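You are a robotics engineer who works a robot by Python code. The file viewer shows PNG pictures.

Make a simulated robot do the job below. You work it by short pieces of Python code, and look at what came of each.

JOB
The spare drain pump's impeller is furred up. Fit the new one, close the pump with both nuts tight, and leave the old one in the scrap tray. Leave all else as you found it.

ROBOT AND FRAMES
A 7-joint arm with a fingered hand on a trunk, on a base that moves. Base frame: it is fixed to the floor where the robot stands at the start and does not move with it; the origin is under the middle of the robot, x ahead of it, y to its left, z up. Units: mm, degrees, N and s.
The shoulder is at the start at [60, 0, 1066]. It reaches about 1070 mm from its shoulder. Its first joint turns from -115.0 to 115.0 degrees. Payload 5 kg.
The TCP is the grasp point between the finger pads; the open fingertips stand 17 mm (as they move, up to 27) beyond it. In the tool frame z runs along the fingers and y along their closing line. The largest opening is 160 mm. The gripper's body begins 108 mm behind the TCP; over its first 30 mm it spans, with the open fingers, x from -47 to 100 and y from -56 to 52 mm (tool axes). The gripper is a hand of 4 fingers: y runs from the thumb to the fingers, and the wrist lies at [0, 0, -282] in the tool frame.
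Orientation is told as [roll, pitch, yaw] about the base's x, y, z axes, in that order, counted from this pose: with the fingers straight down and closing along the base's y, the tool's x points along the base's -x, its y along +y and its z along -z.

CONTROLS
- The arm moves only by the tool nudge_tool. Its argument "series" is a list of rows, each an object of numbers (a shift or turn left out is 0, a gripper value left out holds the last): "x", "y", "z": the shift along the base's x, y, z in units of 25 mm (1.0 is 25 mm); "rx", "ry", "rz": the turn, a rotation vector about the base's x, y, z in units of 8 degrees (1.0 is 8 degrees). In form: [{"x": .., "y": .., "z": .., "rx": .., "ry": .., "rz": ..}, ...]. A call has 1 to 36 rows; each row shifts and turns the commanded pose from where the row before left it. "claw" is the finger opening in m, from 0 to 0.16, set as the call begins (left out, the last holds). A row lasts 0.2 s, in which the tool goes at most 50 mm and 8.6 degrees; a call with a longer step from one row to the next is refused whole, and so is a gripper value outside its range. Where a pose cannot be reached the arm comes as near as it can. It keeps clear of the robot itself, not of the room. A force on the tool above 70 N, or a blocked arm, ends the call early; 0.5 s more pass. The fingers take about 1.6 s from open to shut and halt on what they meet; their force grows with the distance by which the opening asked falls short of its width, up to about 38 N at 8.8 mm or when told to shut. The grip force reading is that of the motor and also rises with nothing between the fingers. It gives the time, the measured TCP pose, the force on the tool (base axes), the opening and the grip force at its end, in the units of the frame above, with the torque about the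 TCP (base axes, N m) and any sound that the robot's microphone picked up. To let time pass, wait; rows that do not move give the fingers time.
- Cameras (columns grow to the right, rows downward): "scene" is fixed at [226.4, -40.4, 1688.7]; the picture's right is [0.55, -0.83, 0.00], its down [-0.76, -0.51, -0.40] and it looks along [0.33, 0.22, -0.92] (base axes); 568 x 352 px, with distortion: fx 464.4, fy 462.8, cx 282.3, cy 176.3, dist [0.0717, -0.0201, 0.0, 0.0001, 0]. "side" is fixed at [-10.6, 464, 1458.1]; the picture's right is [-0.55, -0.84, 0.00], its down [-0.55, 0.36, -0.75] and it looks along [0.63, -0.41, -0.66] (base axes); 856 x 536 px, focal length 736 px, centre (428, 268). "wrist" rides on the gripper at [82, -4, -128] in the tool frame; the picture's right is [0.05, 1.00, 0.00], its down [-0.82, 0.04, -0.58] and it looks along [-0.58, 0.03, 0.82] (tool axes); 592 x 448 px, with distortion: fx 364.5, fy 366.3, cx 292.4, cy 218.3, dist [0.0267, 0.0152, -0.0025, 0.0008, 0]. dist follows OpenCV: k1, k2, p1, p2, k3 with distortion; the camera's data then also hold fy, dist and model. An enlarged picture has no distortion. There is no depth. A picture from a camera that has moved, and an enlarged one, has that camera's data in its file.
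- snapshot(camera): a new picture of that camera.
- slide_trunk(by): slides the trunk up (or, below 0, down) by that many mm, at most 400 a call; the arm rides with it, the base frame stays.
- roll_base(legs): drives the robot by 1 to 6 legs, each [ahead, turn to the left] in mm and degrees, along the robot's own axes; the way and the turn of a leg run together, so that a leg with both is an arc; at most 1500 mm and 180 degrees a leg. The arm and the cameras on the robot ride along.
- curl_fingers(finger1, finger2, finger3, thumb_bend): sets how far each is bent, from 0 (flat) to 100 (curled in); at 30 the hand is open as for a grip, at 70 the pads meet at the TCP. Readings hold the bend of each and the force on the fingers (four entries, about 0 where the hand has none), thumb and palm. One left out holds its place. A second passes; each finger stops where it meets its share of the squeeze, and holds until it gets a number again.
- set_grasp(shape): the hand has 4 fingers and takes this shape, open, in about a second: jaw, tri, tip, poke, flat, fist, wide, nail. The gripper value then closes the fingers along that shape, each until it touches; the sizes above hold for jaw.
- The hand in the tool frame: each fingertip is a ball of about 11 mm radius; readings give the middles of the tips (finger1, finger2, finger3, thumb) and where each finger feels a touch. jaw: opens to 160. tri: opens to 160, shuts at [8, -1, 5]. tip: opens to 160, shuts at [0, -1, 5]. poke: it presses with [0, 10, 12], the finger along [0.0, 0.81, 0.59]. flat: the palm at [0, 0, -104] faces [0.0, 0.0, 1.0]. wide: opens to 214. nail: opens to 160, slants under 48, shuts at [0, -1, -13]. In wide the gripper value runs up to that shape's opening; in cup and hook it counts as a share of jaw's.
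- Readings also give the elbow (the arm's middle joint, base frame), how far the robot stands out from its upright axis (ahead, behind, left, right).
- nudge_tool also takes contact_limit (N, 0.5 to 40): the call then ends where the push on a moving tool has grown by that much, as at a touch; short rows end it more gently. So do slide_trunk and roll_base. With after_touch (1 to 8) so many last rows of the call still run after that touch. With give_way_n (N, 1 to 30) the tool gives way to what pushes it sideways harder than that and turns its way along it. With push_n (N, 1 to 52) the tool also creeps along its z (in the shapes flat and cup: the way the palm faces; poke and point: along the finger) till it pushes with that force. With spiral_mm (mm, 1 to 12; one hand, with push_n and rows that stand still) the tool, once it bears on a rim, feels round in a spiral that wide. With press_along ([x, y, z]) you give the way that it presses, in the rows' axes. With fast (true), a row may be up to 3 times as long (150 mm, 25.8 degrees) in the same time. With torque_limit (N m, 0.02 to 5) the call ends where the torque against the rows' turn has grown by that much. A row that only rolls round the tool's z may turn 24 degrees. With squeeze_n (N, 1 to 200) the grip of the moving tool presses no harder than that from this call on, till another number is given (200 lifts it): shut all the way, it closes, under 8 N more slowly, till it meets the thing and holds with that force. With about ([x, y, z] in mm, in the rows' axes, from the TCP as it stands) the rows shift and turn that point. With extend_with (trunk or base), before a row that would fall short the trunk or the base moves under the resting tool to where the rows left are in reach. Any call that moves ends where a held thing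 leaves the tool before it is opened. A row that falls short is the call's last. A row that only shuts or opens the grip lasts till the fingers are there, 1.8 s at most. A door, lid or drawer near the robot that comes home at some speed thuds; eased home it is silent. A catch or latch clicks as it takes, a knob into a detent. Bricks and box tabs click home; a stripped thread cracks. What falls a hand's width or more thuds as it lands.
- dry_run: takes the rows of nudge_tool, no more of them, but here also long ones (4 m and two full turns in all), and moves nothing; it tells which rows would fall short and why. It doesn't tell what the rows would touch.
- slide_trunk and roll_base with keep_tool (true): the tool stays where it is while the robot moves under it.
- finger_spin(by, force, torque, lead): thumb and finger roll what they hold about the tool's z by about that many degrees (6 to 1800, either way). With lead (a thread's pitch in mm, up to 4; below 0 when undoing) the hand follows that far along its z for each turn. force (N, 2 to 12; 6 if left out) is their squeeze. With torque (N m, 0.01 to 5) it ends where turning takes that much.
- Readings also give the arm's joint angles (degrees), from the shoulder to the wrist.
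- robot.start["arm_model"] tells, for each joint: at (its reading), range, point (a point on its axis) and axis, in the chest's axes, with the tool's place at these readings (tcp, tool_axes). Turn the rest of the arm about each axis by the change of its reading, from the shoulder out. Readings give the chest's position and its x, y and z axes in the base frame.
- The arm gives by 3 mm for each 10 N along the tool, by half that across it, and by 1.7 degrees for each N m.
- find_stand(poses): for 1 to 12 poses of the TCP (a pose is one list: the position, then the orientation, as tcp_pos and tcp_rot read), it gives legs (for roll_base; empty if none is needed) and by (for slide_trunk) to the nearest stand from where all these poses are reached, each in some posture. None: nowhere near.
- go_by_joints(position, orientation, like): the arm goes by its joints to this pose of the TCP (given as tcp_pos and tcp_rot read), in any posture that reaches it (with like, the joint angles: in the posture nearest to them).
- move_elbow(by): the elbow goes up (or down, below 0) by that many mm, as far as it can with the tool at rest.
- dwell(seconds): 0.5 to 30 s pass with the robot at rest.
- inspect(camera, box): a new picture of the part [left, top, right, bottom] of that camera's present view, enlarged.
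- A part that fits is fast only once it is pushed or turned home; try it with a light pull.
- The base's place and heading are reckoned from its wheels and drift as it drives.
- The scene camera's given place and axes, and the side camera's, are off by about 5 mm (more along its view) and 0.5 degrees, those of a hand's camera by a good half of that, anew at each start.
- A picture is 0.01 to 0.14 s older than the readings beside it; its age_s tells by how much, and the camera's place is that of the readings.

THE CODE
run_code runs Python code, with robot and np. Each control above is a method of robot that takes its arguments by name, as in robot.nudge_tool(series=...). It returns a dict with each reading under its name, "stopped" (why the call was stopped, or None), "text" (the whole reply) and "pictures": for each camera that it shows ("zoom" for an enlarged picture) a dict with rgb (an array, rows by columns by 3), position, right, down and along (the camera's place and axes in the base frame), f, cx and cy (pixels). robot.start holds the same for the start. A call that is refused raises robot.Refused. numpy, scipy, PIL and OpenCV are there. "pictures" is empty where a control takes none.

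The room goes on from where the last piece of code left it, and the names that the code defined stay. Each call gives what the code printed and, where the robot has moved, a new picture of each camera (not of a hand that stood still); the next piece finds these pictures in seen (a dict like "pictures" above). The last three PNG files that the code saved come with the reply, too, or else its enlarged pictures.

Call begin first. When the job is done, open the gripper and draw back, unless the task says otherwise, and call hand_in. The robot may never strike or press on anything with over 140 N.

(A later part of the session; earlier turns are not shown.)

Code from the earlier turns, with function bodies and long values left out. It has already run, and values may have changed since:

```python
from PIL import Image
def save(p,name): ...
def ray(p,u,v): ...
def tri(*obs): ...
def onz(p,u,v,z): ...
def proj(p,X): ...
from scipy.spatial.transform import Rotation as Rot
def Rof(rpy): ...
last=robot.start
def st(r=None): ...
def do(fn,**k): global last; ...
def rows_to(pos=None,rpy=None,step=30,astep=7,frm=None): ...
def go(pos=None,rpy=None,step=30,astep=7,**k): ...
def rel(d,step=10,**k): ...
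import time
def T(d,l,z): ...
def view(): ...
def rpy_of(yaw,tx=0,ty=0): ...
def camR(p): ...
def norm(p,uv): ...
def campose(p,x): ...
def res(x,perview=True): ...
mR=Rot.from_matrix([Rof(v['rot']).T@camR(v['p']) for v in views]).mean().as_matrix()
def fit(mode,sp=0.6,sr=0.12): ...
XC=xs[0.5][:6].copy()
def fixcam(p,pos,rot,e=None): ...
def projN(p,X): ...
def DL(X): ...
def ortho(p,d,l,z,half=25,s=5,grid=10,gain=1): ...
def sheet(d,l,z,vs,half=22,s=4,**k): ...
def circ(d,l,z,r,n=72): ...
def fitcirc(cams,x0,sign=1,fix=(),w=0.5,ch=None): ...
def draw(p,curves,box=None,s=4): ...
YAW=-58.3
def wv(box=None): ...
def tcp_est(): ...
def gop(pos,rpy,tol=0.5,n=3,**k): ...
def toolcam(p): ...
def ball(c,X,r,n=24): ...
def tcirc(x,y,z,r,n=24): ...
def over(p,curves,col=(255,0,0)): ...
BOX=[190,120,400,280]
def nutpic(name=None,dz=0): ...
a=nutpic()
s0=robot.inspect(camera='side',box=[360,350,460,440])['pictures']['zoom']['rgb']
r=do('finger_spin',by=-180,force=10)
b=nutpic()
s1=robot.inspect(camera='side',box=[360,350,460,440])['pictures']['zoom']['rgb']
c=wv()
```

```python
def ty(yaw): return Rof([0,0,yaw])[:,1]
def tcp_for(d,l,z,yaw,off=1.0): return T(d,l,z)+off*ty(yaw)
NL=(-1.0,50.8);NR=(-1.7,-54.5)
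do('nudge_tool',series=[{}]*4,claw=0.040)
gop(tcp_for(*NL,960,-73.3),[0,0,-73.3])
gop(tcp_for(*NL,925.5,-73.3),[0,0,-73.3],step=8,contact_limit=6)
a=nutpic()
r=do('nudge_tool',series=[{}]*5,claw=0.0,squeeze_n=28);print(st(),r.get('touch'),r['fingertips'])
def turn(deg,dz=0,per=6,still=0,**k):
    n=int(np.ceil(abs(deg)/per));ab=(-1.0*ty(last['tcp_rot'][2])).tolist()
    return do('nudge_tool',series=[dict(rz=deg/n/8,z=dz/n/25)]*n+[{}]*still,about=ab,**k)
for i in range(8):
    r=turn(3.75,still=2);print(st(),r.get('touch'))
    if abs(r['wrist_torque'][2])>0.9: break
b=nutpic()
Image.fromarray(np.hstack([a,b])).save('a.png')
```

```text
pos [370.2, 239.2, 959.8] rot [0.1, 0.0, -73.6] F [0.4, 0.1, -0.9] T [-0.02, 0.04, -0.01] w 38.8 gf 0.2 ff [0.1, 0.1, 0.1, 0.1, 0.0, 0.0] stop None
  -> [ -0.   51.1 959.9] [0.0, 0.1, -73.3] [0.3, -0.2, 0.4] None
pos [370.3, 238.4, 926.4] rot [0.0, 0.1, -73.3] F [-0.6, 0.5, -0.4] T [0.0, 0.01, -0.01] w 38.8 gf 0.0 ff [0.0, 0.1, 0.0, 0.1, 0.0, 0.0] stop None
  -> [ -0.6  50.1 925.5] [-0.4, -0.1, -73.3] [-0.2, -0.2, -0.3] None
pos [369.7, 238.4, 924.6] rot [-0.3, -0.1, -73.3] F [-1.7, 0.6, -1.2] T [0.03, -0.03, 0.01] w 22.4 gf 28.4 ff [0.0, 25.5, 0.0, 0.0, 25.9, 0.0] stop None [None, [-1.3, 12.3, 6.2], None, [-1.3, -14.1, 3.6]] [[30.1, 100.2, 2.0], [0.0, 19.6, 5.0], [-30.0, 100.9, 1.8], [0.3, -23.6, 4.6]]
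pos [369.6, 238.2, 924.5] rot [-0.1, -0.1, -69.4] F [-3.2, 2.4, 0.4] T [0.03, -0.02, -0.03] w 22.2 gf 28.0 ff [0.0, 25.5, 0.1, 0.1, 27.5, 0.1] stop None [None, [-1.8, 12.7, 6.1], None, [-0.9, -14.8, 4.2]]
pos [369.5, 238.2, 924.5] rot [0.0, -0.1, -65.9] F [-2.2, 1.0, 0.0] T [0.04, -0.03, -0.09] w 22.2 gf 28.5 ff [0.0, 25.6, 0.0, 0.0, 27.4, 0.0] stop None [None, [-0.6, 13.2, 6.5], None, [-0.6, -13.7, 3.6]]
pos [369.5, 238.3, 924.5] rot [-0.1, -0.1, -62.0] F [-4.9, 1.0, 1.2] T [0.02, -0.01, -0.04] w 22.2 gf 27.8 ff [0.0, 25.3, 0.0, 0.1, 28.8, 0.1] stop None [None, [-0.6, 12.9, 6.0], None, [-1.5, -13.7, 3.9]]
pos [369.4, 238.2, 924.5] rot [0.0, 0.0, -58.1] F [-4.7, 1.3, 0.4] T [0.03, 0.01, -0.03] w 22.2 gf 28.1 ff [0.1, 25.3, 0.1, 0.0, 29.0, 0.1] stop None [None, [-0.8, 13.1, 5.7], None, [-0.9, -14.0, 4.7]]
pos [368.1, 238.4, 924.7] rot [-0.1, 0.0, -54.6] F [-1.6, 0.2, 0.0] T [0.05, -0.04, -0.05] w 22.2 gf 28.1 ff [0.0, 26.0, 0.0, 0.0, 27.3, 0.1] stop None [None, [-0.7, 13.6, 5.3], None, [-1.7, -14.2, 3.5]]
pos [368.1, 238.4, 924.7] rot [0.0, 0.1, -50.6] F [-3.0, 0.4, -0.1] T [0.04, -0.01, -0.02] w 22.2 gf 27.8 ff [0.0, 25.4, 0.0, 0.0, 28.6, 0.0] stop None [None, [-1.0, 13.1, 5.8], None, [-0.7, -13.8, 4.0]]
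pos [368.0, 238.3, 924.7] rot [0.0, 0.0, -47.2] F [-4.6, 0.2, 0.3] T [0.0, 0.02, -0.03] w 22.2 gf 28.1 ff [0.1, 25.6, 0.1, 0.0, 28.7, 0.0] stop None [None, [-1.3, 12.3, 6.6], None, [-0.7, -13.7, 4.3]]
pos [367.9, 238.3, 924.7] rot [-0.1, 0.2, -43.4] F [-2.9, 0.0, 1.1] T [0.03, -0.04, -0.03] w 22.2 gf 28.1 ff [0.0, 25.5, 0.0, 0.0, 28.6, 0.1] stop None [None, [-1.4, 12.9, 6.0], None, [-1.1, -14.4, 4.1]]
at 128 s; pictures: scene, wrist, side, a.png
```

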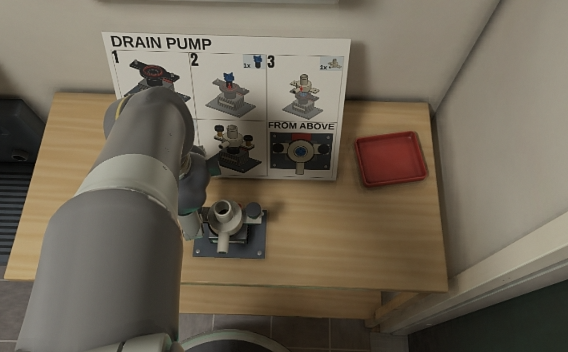

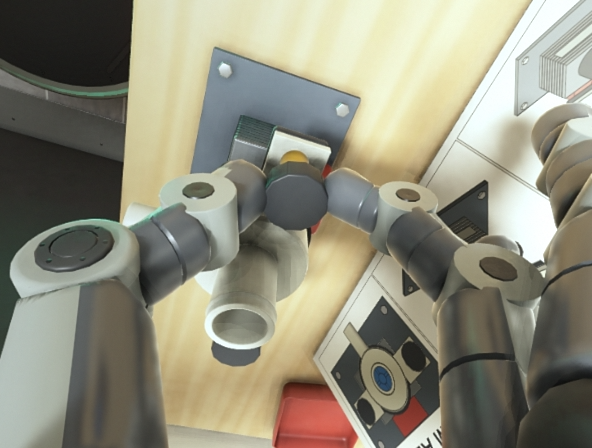

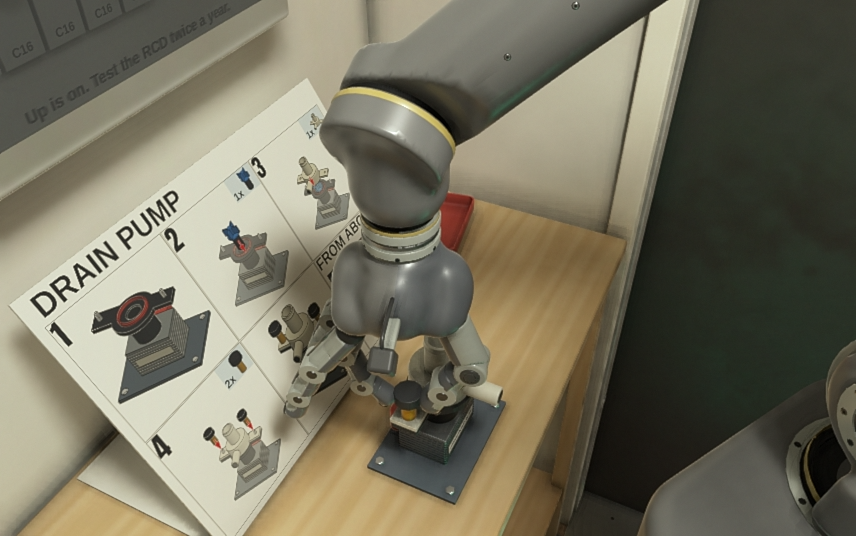

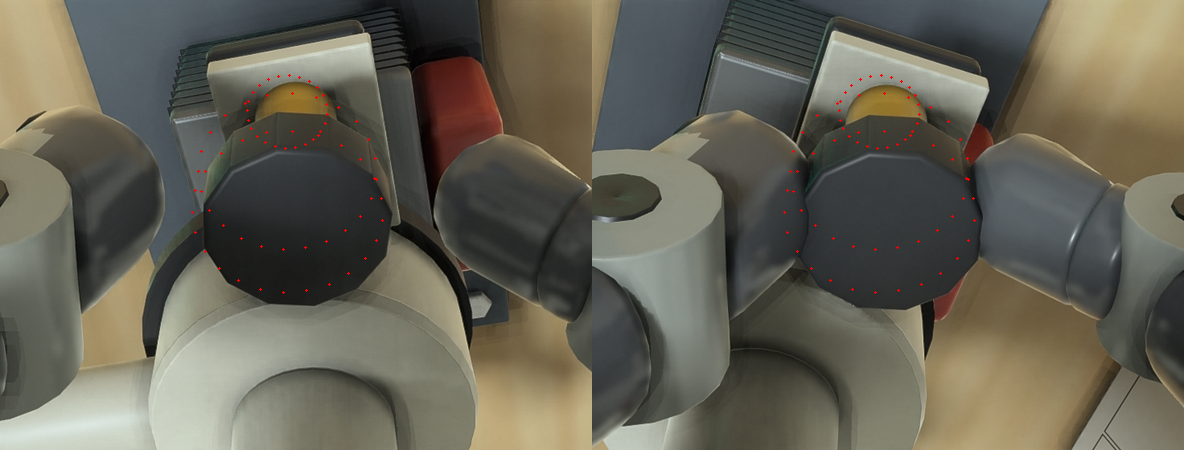

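```python
XC[3:6]-=mR.T@np.array([0,0,-3.5])
def fz(r): return r.get('mean force',r['contact_force'])
def opn(w=0.036): return do('nudge_tool',series=[{}]*3,claw=w)
def shut(n=12): return do('nudge_tool',series=[{}]*2,claw=0.0,squeeze_n=n)
def setpose(pos,yaw,tol=0.6):
    e=np.array(pos)-tcp_est();w=Rot.from_matrix(Rof([0,0,yaw])@Rof(last['tcp_rot']).T).as_rotvec(degrees=True)
    if np.abs(e).max()>tol or np.abs(w).max()>0.5:
        e*=0.7;w*=0.7
        do('nudge_tool',series=[dict(x=e[0]/25,y=e[1]/25,z=e[2]/25,rx=w[0]/8,ry=w[1]/8,rz=w[2]/8),{}])
opn();print(st())
r=turn(-60,contact_limit=4,still=2);print(st(),r.get('touch'))
setpose(tcp_for(*NL,925.5,-103.3,0.6),-103.3);print(st())
a=nutpic()
save(robot.inspect(camera='side',box=[340,330,480,450])['pictures']['zoom'],'b.png')
r=shut();print(st(),r.get('touch'))
r=turn(60,dz=0.2,still=2,torque_limit=0.5);print(st(),r.get('touch'))
r=do('nudge_tool',series=[dict(z=2/25),{},{},{}]);print(st(),fz(r))
r=do('nudge_tool',series=[dict(z=-2/25),{},{}]);print(st(),fz(r))
b=nutpic()
Image.fromarray(np.hstack([a,b])).save('a.png')
```

```text
pos [367.9, 238.3, 924.7] rot [-0.1, 0.1, -43.4] F [0.2, 0.9, 0.1] T [0.02, 0.02, 0.0] w 36.2 gf 0.0 ff [0.0, 0.0, 0.0, 0.0, 0.0, 0.1] stop None
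pos [369.0, 237.7, 924.8] rot [-0.1, 0.0, -103.1] F [0.9, -0.1, -0.1] T [-0.03, -0.02, 0.02] w 36.2 gf 0.0 ff [0.0, 0.1, 0.0, 0.0, 0.1, 0.0] stop None None
pos [369.2, 238.4, 924.8] rot [-0.2, 0.0, -103.5] F [-0.2, 0.0, 0.1] T [0.01, 0.0, 0.0] w 36.2 gf 0.1 ff [0.0, 0.0, 0.0, 0.1, 0.0, 0.0] stop None
pos [369.5, 238.4, 924.4] rot [-0.1, 0.0, -103.5] F [2.4, -0.1, -0.1] T [-0.01, -0.03, -0.01] w 23.0 gf 12.0 ff [0.0, 11.1, 0.0, 0.0, 9.9, 0.0] stop None [None, [-0.4, 12.4, 7.5], None, [-1.1, -15.4, 4.1]]
pos [369.0, 238.9, 924.5] rot [-0.1, 0.0, -43.2] F [-0.7, 0.7, 0.0] T [0.02, -0.04, 0.0] w 23.3 gf 12.0 ff [0.0, 10.8, 0.1, 0.1, 11.2, 0.1] stop None [None, [-1.1, 12.6, 6.8], None, [-0.7, -15.6, 4.0]]
pos [369.0, 239.0, 924.9] rot [-0.2, 0.1, -43.3] F [-0.4, 0.3, -4.4] T [-0.01, -0.01, -0.05] w 23.3 gf 11.4 ff [0.0, 10.3, 0.1, 0.1, 10.6, 0.0] stop None [-0.27, 0.08, -4.99]
pos [368.9, 239.0, 924.5] rot [-0.1, 0.0, -43.3] F [-0.4, 0.5, 0.4] T [0.01, -0.02, -0.02] w 23.3 gf 11.8 ff [0.1, 10.6, 0.0, 0.1, 11.2, 0.0] stop None [-0.66, -0.53, 0.03]
at 139 s; pictures: scene, wrist, side, b.png, a.png
```

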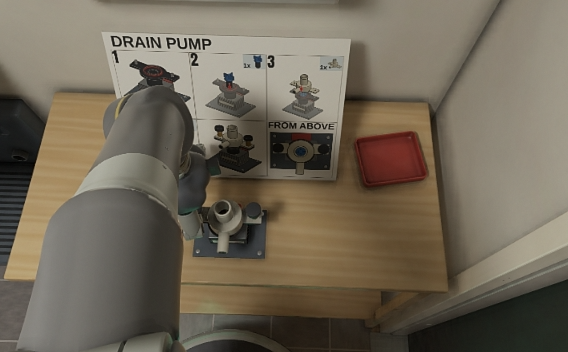

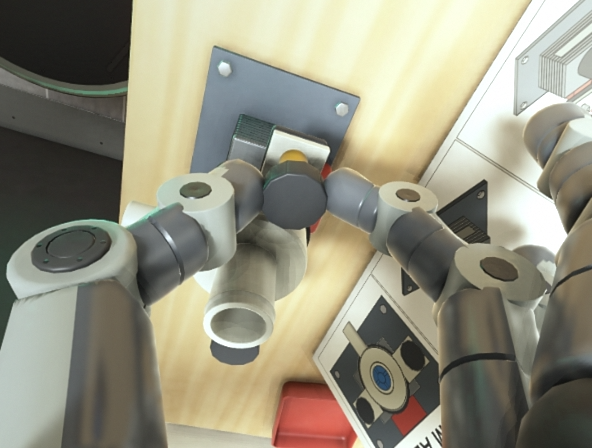

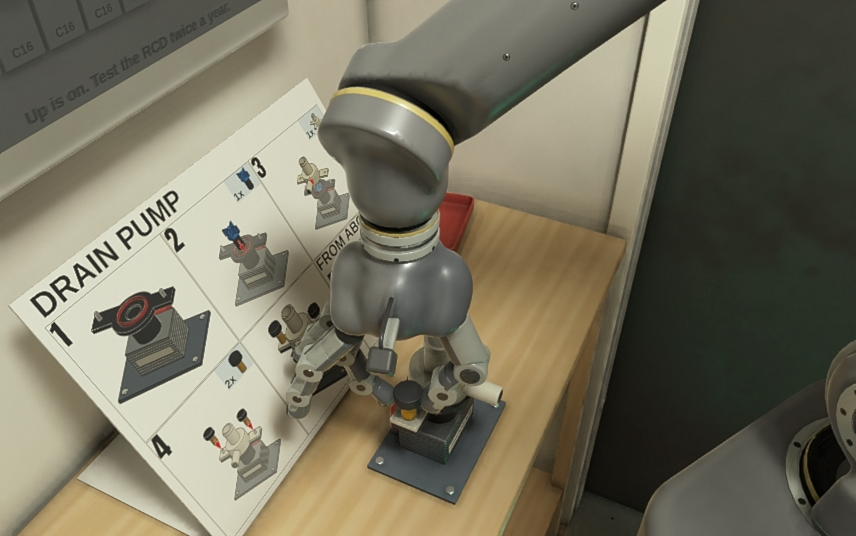

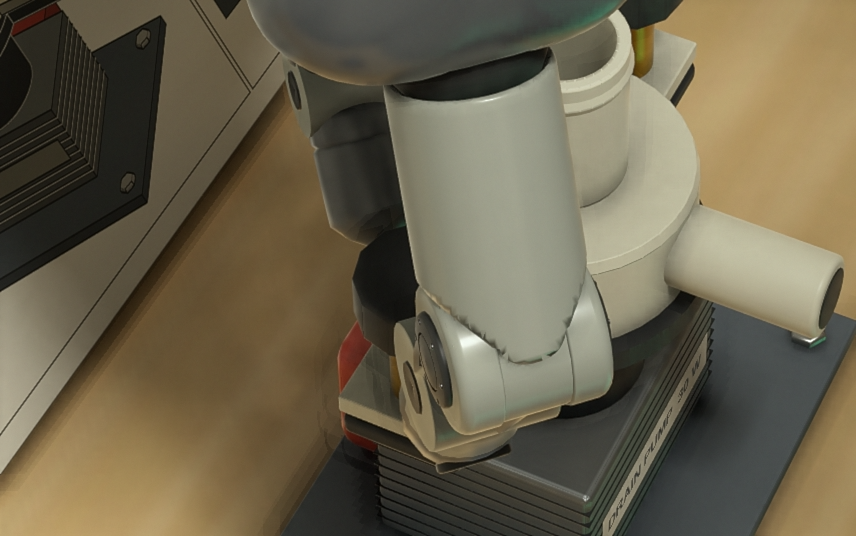

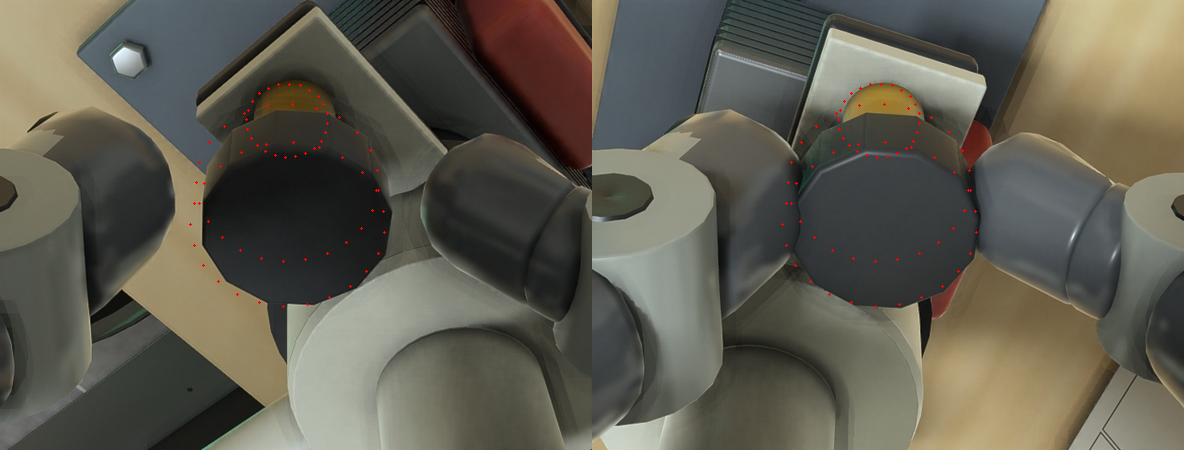

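```python
count={'L':150,'R':0}
def undo(name,N,z,y0,n,rise=0.17,sq=12):
    for i in range(n):
        opn();turn(-60,per=12)
        setpose(tcp_for(*N,z,y0,0.6),y0)
        r=shut(sq);f0=r['contact_force']
        if r['grip_width']<18 or r['grip_width']>28: print('odd grip',st());return None,z
        r=turn(60,dz=rise,per=8,still=2,torque_limit=0.6);f1=fz(r);t1=r['wrist_torque'][2]
        if r['stopped']: print('stopped',st());return None,z
        z+=rise;count[name]+=60
        r=do('nudge_tool',series=[dict(z=2/25),{},{},{}]);f2=fz(r)
        print(count[name],DL(last['tcp_pos']),last['tcp_rot'][2],last['grip_width'],f1,t1,f2[2])
        if f2[2]>-2.0:
            r=do('nudge_tool',series=[dict(z=1.5/25),{},{},{}]);f3=fz(r);print('  more',f3)
            if f3[2]>-2.0: return True,z
            do('nudge_tool',series=[dict(z=-1.5/25)])
        do('nudge_tool',series=[dict(z=-2/25),{}])
    return False,z
SB=[375,365,445,435]
s0=robot.inspect(camera='side',box=SB)['pictures']['zoom']
free,zL=undo('L',NL,925.7,-103.3,6)
s1=robot.inspect(camera='side',box=SB)['pictures']['zoom']
Image.fromarray(np.hstack([s0['rgb'],s1['rgb']])).save('a.png');print(free,zL,s1['f'])
```

```text
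210 [ -1.   52.8 925.1] -43.1 22.3 [-0.96, -3.51, 0.24] -0.03 -4.27
270 [ -0.7  51.7 925.2] -43.1 23.2 [-2.09, -3.1, -0.41] 0.0 -3.33
330 [ -2.1  50.5 927. ] -42.9 22.5 [-3.61, -1.91, 0.5] -0.01 -4.39
390 [ -1.   51.3 926.9] -43.1 23.9 [-0.9, -1.18, -0.03] -0.01 -4.47
450 [ -1.6  50.7 927. ] -43.3 22.8 [-2.74, -0.82, 0.47] -0.03 -3.7
510 [ -0.   49.9 926.1] -42.8 23.4 [-2.78, -2.08, 0.26] -0.04 -5.21
False 926.7199999999998 5638.1
at 193 s; pictures: scene, wrist, side, a.png
```

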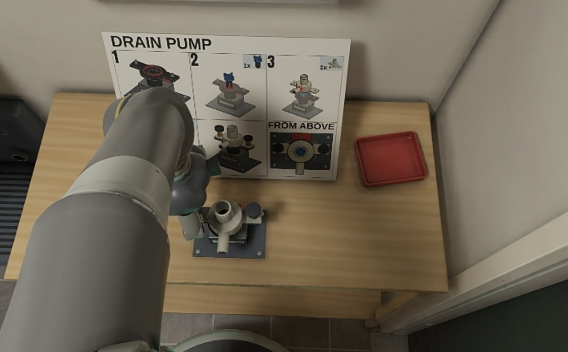

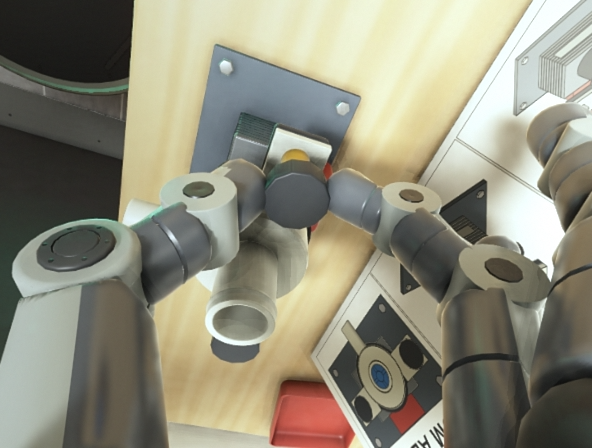

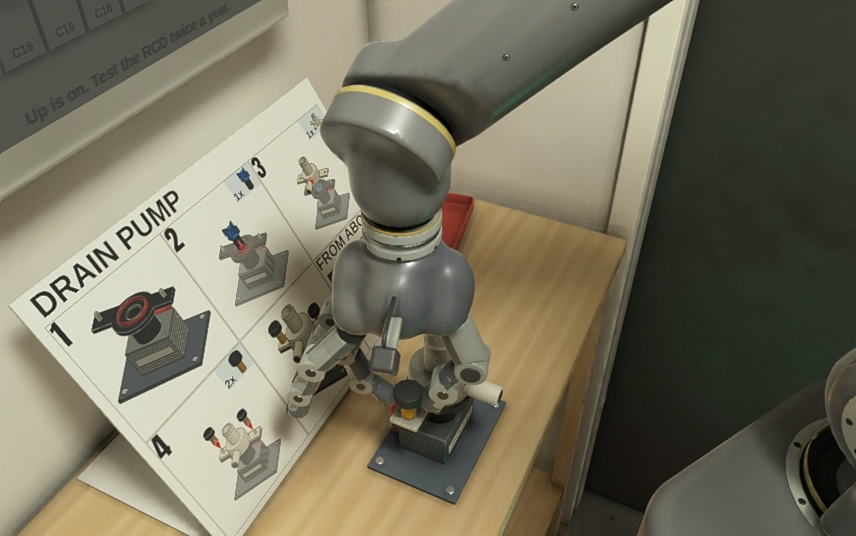

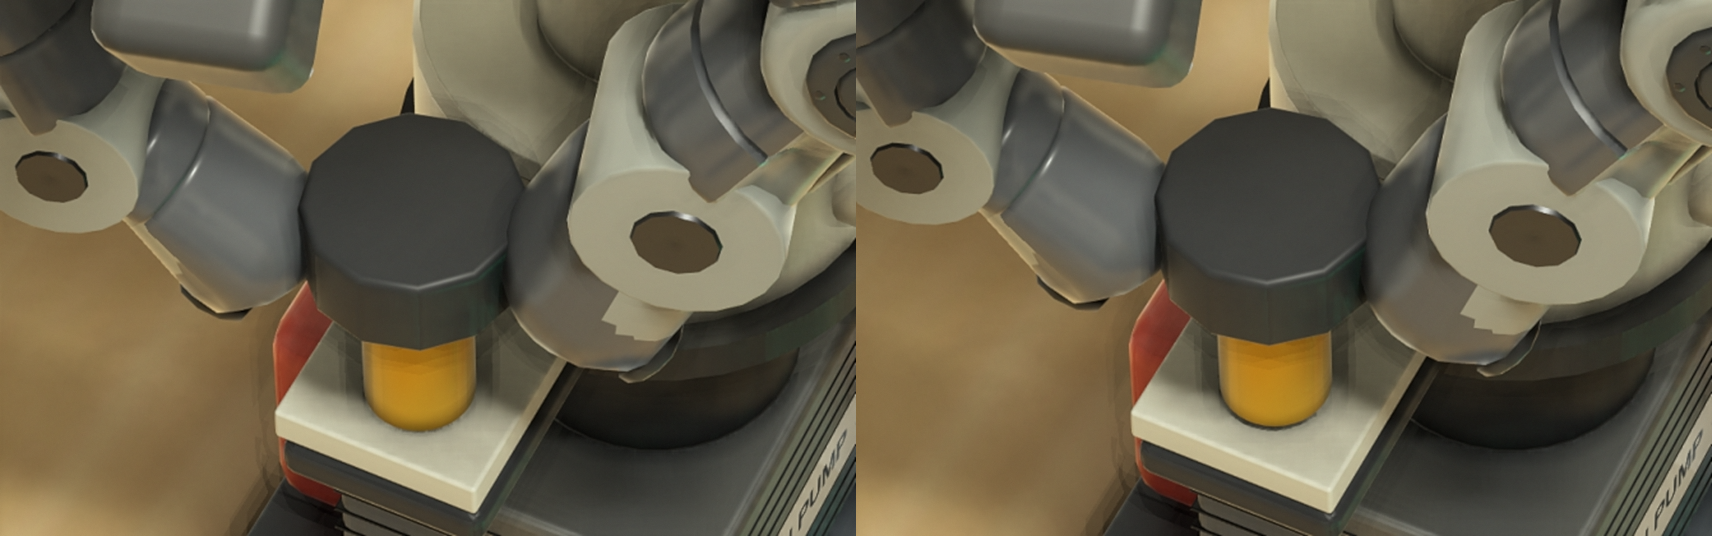

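```python
NL=(-1.4,50.7)
t=time.time()
free,zL=undo('L',NL,zL,-103.3,18)
s1=robot.inspect(camera='side',box=SB)['pictures']['zoom'];save(s1,'a.png');print(free,zL,time.time()-t)
```

```text
570 [ -1.1  50.1 926.6] -43.1 24.5 [-0.8, -0.71, 0.31] -0.04 -2.37
630 [  0.6  49.5 925.9] -43.1 23.6 [-0.19, -1.72, -0.06] -0.01 -4.75
690 [ -1.8  49.7 926.5] -42.8 22.9 [-0.96, -3.47, 0.45] -0.06 -4.08
750 [ -0.5  50.6 926.7] -42.9 23.9 [-2.93, -1.71, 0.47] -0.03 -4.1
810 [ -1.8  50.6 927. ] -43.0 22.8 [1.66, -3.96, 0.3] -0.02 -4.16
870 [ -1.4  50.5 928.2] -43.0 22.5 [-2.62, -2.17, 0.35] -0.04 -4.31
930 [ -0.3  50.  928. ] -43.2 22.9 [-0.49, -1.59, 0.54] -0.03 -4.66
990 [ -1.   51.8 928.6] -43.1 23.5 [0.62, -2.49, -0.09] -0.06 -2.54
1050 [ -0.6  50.2 929.4] -42.9 21.7 [-1.38, -3.42, 0.12] -0.02 -2.61
1110 [ -0.7  50.9 927.4] -43.1 23.7 [-0.74, -2.78, -0.08] 0.0 -3.01
1170 [ -0.8  51.4 929.7] -43.1 22.8 [0.13, -1.54, -0.11] 0.01 -4.71
1230 [ -1.3  50.3 928.2] -43.2 22.3 [-1.31, -0.37, -0.04] -0.01 -5.15
1290 [ -0.7  51.3 928.1] -43.2 23.4 [-2.98, -0.95, 0.22] -0.03 -5.18
1350 [ -1.2  50.6 928.4] -42.9 23.4 [-1.26, -3.64, 0.72] -0.04 -1.66
  more [0.64, -2.74, -7.62]
1410 [ -1.2  50.3 928.8] -43.3 23.0 [0.41, -2.09, 0.35] -0.03 -3.71
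1470 [ -0.3  51.3 930. ] -43.4 22.3 [-2.89, -2.64, 0.34] -0.02 -4.84
1530 [ -1.2  51.1 930.4] -43.2 23.4 [-1.69, -1.17, -0.28] 0.0 -4.63
1590 [ -0.9  49.7 929.1] -42.9 22.9 [1.57, -2.94, -0.23] -0.03 -4.62
False 929.7799999999991 142.50381016731262
at 354 s; pictures: scene, wrist, side, a.png
```

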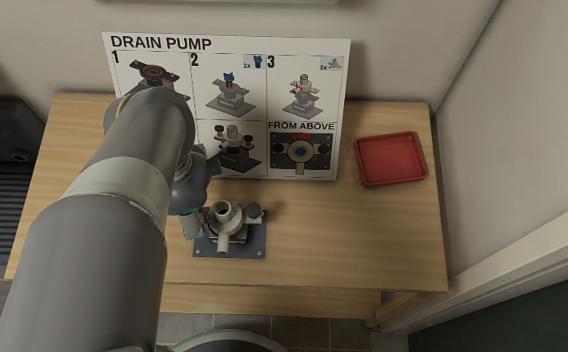

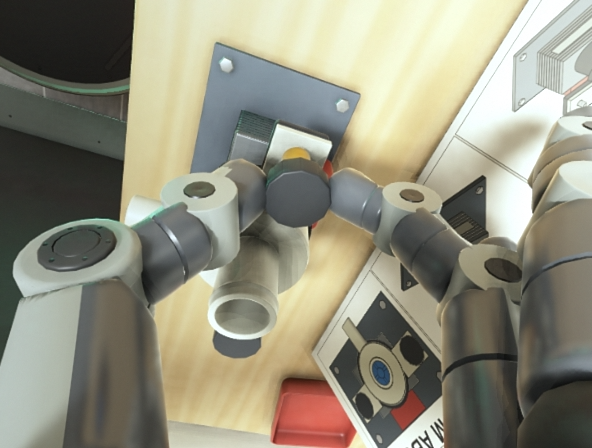

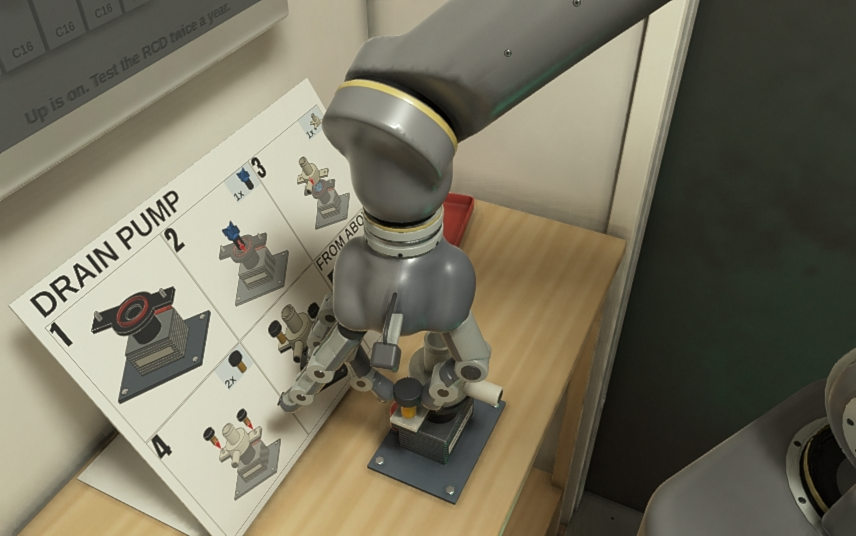

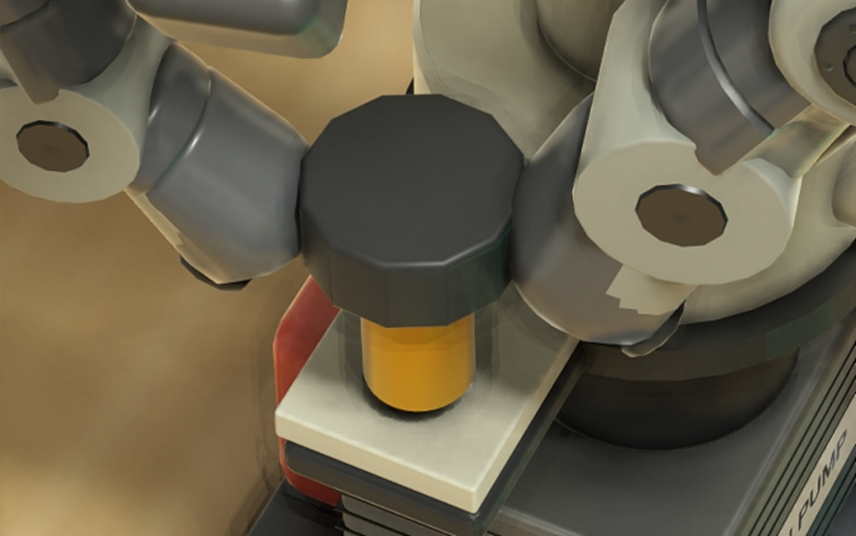

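```python
NL=(-1.6,50.5)
free,zL=undo('L',NL,zL,-103.3,18)
s1=robot.inspect(camera='side',box=SB)['pictures']['zoom'];save(s1,'a.png');print(free,zL,st())
```

```text
1650 [ -1.6  50.4 930.2] -43.2 21.7 [1.82, -3.49, 0.02] -0.03 -4.34
1710 [ -0.6  51.  929.9] -43.0 23.1 [-1.68, -2.85, 0.1] -0.04 -2.3
1770 [ -2.1  51.4 930.2] -43.3 23.0 [-2.39, -2.92, 0.2] -0.03 -4.75
1830 [ -1.8  51.9 933. ] -43.1 23.0 [-0.53, -1.04, 0.1] 0.01 -0.31
  more [-0.05, -0.02, -0.47]
True 930.4599999999989 pos [368.2, 236.7, 933.6] rot [0.2, 0.1, -43.1] F [0.3, 0.8, -0.7] T [0.02, 0.03, 0.0] w 23.0 gf 11.6 ff [0.0, 10.8, 0.0, 0.0, 10.8, 0.1] stop None
at 389 s; pictures: scene, wrist, side, a.png
```

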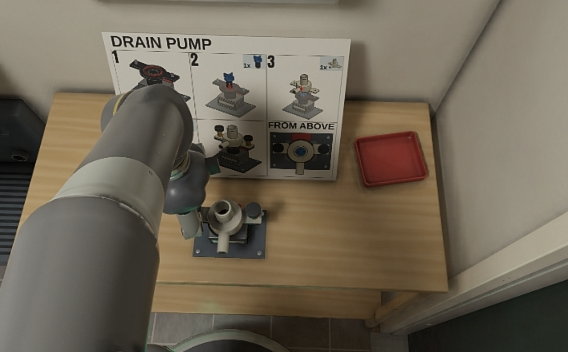

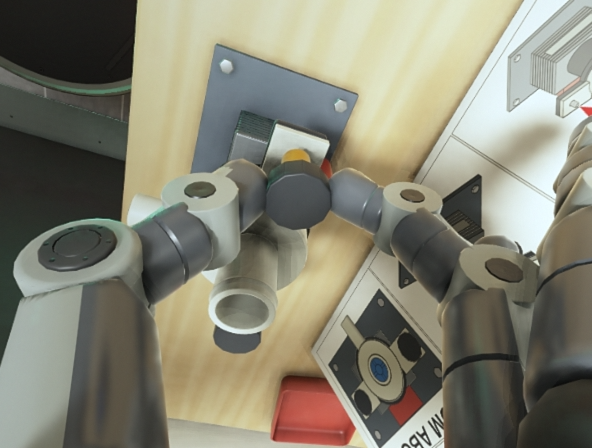

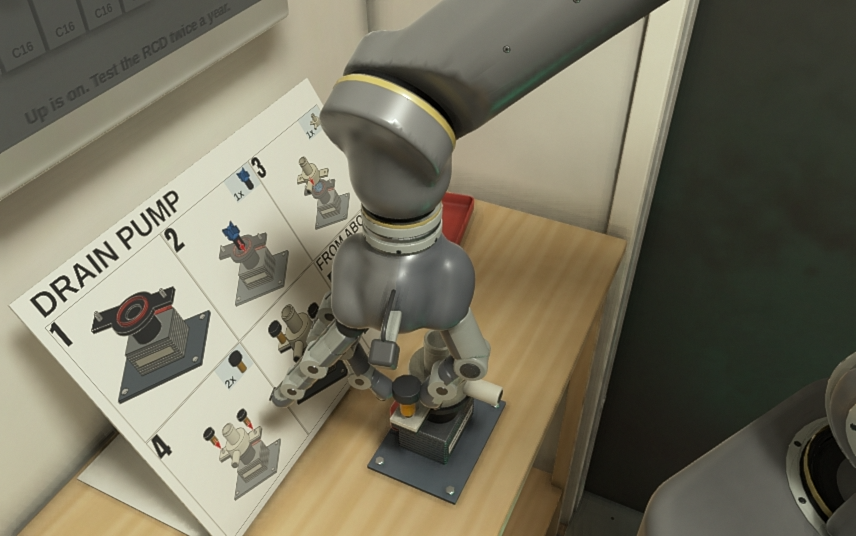

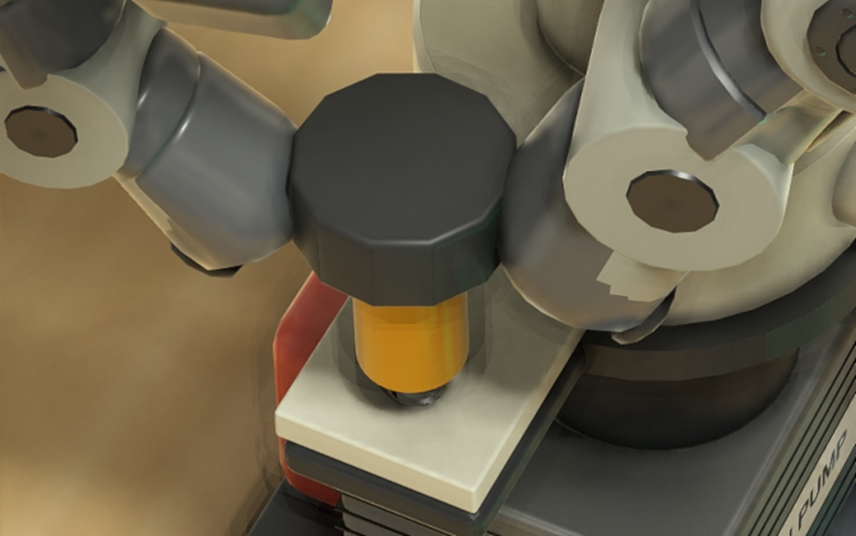

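```python
rel([0,0,12],step=4)
rel([0,0,30],step=10)
a=nutpic()
s1=robot.inspect(camera='side',box=[360,340,460,440])['pictures']['zoom'];save(s1,'b.png')
PL=(-45,150)
go(tcp_for(*PL,975,YAW,0.6),[0,0,YAW],step=15,astep=4)
gop(tcp_for(*PL,860,YAW,0.6),[0,0,YAW],step=15)
b=nutpic()
Image.fromarray(np.hstack([a,b])).save('a.png')
```

```text
pos [367.8, 239.0, 946.4] rot [0.2, 0.1, -43.2] F [-1.0, 1.2, -0.9] T [0.01, 0.01, -0.05] w 23.0 gf 11.6 ff [0.1, 10.7, 0.0, 0.0, 10.7, 0.0] stop None
pos [368.9, 238.6, 976.3] rot [0.2, 0.1, -43.2] F [0.4, 0.0, -0.8] T [0.01, 0.03, -0.03] w 23.0 gf 11.4 ff [0.0, 10.8, 0.0, 0.0, 10.8, 0.0] stop None
pos [278.0, 300.2, 974.2] rot [0.0, -0.2, -58.3] F [0.6, -0.5, 0.6] T [0.0, -0.07, 0.04] w 23.0 gf 12.8 ff [0.0, 10.7, 0.0, 0.0, 10.8, 0.0] stop None
pos [281.0, 298.2, 861.4] rot [-0.1, -0.1, -58.2] F [-0.7, 1.0, 0.0] T [0.0, 0.0, -0.03] w 23.0 gf 12.4 ff [0.0, 10.6, 0.0, 0.0, 10.8, 0.0] stop None
  -> [-44.6 149.5 860.2] [0.4, 0.4, -58.3] [0.6, 0.5, -1.2] None
at 397 s; pictures: scene, wrist, side, b.png, a.png
```

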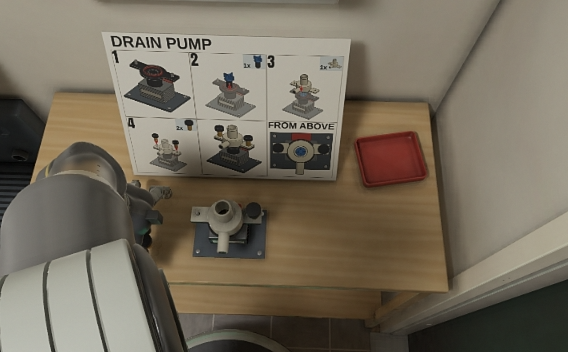

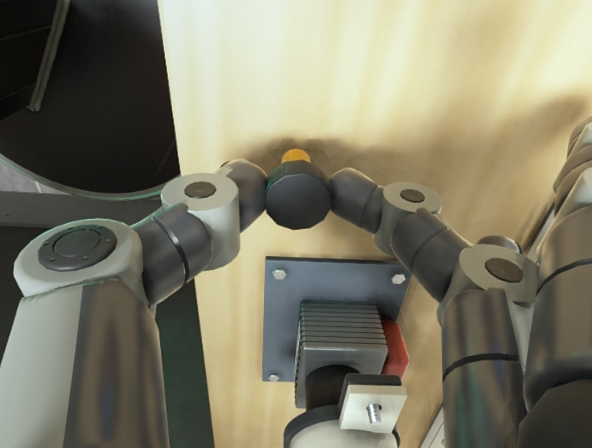

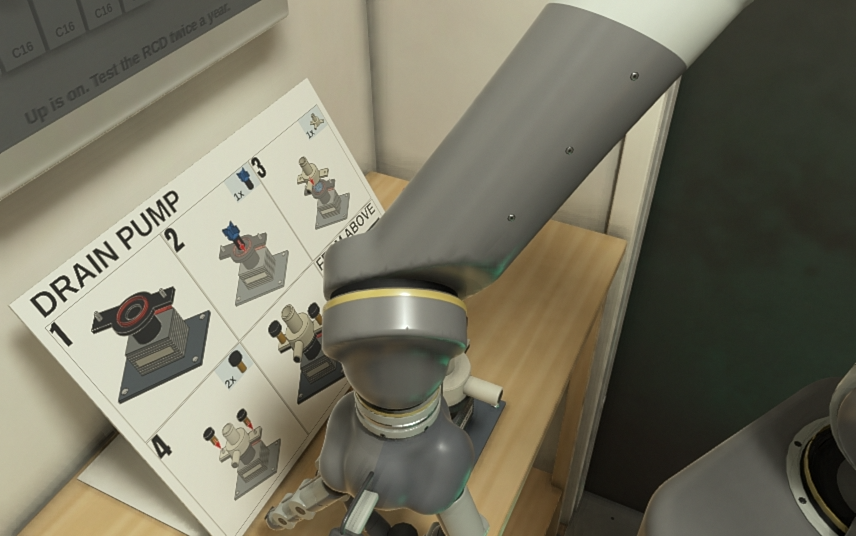

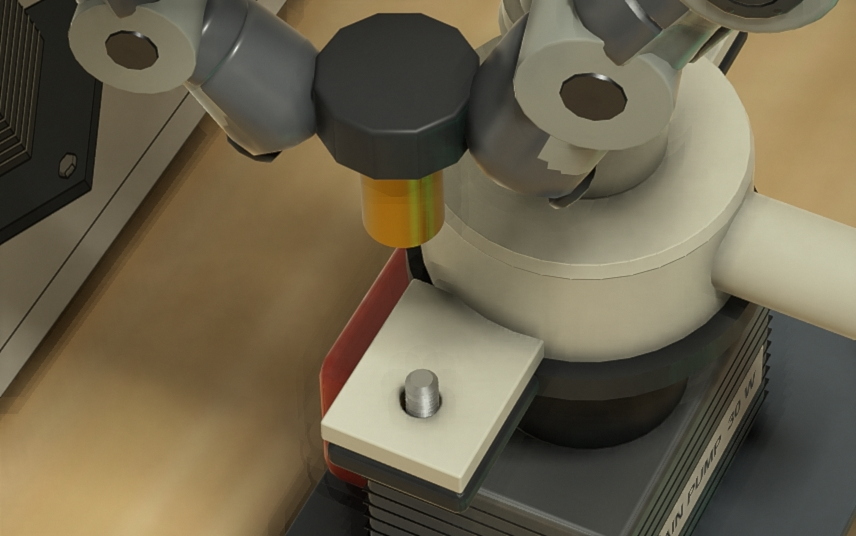

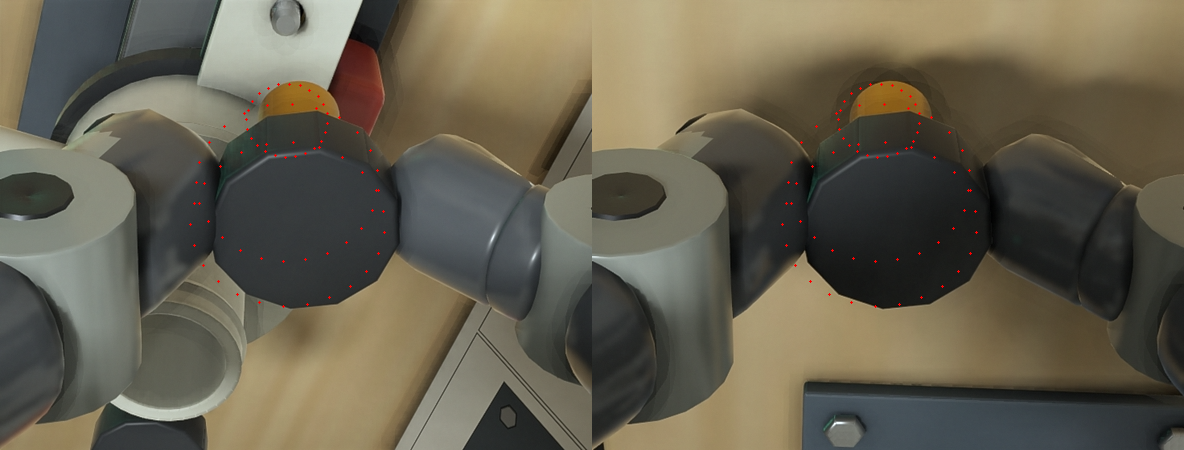

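```python
print(last['elbow'],last['joint angles'])
def down_touch(maxd,lim=2.5,per=1.0):
    n=int(np.ceil(maxd/per))
    while n>0:
        r=do('nudge_tool',series=[dict(z=-per/25)]*min(n,36),contact_limit=lim);n-=36
        if r['stopped']: break
    s=r['stopped'];r=do('dwell',seconds=0.5);print('touch' if s else 'no touch',DL(tcp_est()),r['tcp_rot'],r['mean force'],r['grip_width']);return s
down_touch(34)
a=nutpic('a.png')
```

```text
[178.6, 50.8, 1431.2] [-10.7, 14.7, 46.0, 134.1, -28.4, 42.2, 27.3]
touch [-44.7 150.5 833.4] [0.4, 0.4, -58.2] [0.3, 0.26, 0.91] 23.1
at 404 s; pictures: scene, wrist, side, a.png
```

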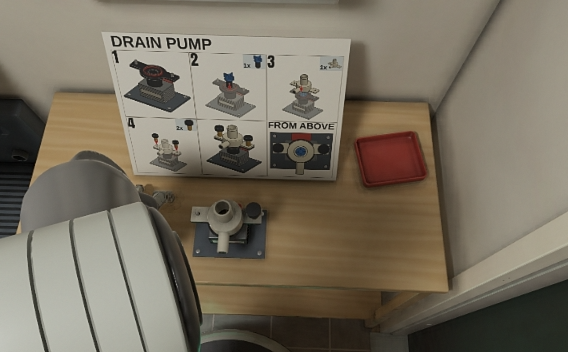

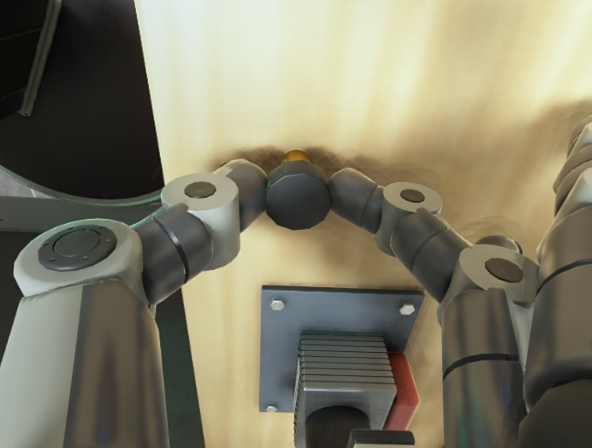

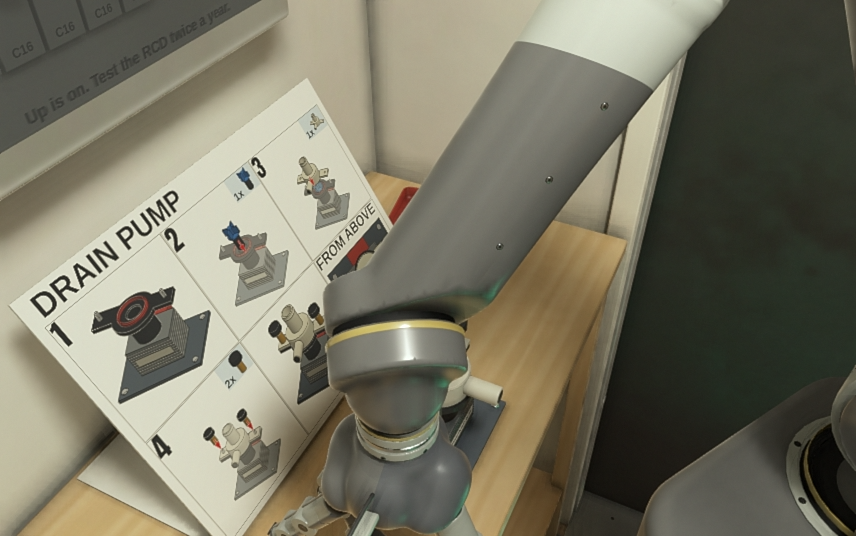

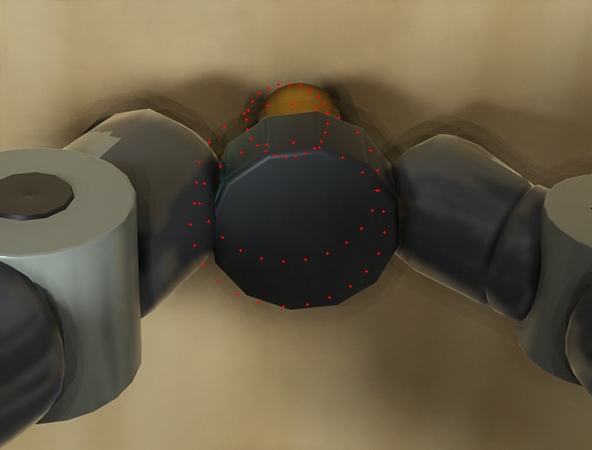

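```python
def release(w=0.040):
    for n in (6,2.5):
        r=do('nudge_tool',series=[{}]*3,claw=0.0,squeeze_n=n);print(r['grip_width'],r['gripper_force'],r['finger forces'],fz(r))
    r=do('nudge_tool',series=[{}]*5,claw=w);print(st())
release()
parkL=tcp_est();a=nutpic()
rel([0,0,40],step=8)
b=nutpic();Image.fromarray(np.hstack([a,b])).save('a.png')
```

```text
23.0 6.4 [0.1, 7.0, 0.1, 0.1, 7.0, 0.0] [0.34, -0.2, 1.56]
23.0 2.2 [0.0, 3.4, 0.0, 0.0, 3.5, 0.0] [-0.13, -0.14, 1.83]
pos [279.6, 301.0, 833.5] rot [0.4, 0.4, -58.2] F [-0.1, -0.4, -0.2] T [-0.01, 0.03, -0.01] w 38.5 gf 0.2 ff [0.1, 0.0, 0.1, 0.0, 0.0, 0.0] stop None
pos [279.7, 299.0, 873.1] rot [0.5, 0.4, -58.3] F [-0.5, 0.2, 0.6] T [0.01, 0.06, -0.01] w 38.6 gf 0.0 ff [0.0, 0.0, 0.0, 0.0, 0.1, 0.1] stop None
at 409 s; pictures: scene, wrist, side, a.png
```

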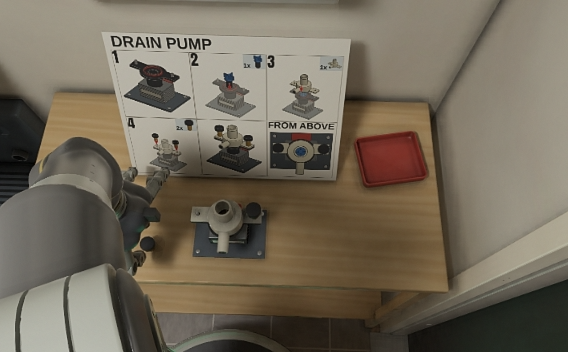

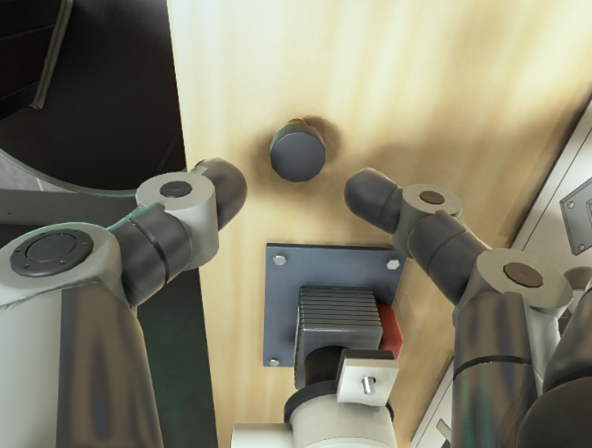

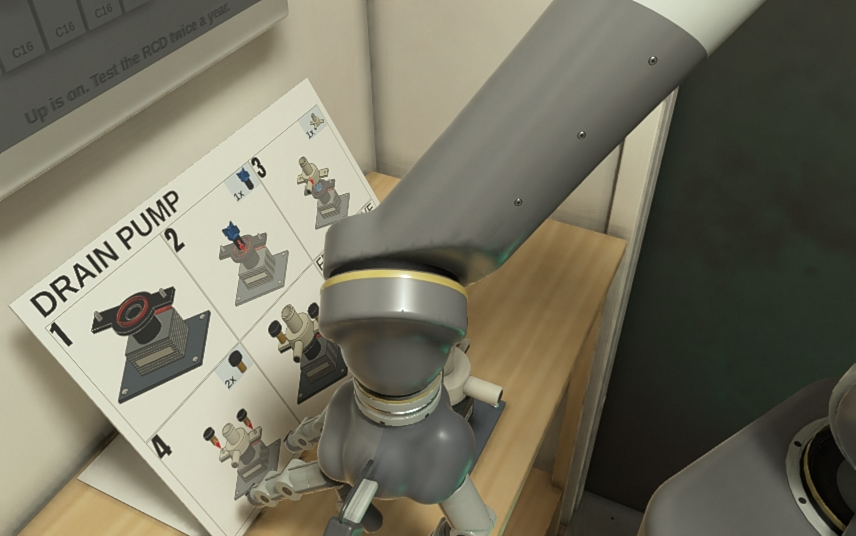

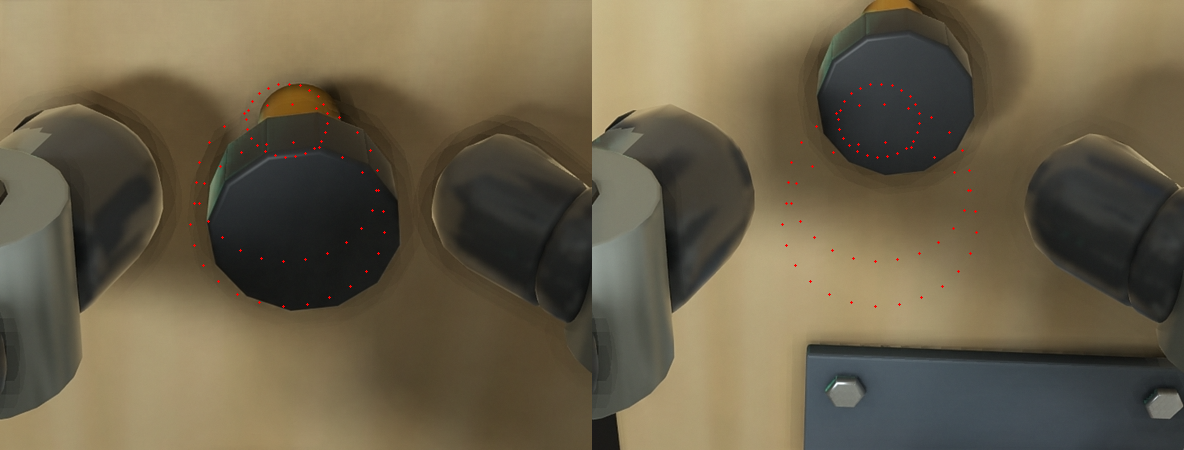

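```python
NR=(-2.2,-54.7)
go(tcp_for(*PL,990,YAW),[0,0,YAW],step=25)
go(tcp_for(*NR,990,YAW),[0,0,YAW],step=25)
gop(tcp_for(*NR,955,YAW,0.6),[0,0,YAW],step=15)
gop(tcp_for(*NR,925.5,YAW,0.6),[0,0,YAW],step=8,contact_limit=5)
a=nutpic('a.png')
```

```text
pos [280.9, 300.8, 990.7] rot [-0.1, 0.0, -58.3] F [0.3, 0.5, -0.6] T [0.0, 0.01, -0.02] w 38.6 gf 0.0 ff [0.0, 0.1, 0.0, 0.1, 0.1, 0.2] stop None
pos [422.4, 147.8, 990.4] rot [-0.2, 0.1, -58.2] F [0.7, 0.1, 0.5] T [-0.01, 0.0, -0.01] w 38.6 gf 0.1 ff [0.0, 0.0, 0.0, 0.0, 0.0, 0.0] stop None
pos [424.0, 149.0, 953.9] rot [-0.2, 0.0, -58.3] F [-0.5, 0.0, -0.8] T [0.04, -0.01, 0.0] w 38.6 gf 0.1 ff [0.0, 0.0, 0.1, 0.0, 0.0, 0.0] stop None
  -> [ -2.  -55.  955.1] [-0.1, -0.1, -58.2] [0.0, 0.9, 0.1] None
pos [422.9, 146.8, 923.6] rot [-0.1, -0.2, -58.3] F [-0.4, -1.0, 0.0] T [0.03, -0.02, -0.03] w 38.6 gf 0.0 ff [0.0, 0.1, 0.0, 0.0, 0.0, 0.0] stop None
  -> [ -2.1 -54.5 925.7] [0.4, -0.1, -58.7] [-0.6, -0.9, -0.3] None
at 419 s; pictures: scene, wrist, side, a.png
```

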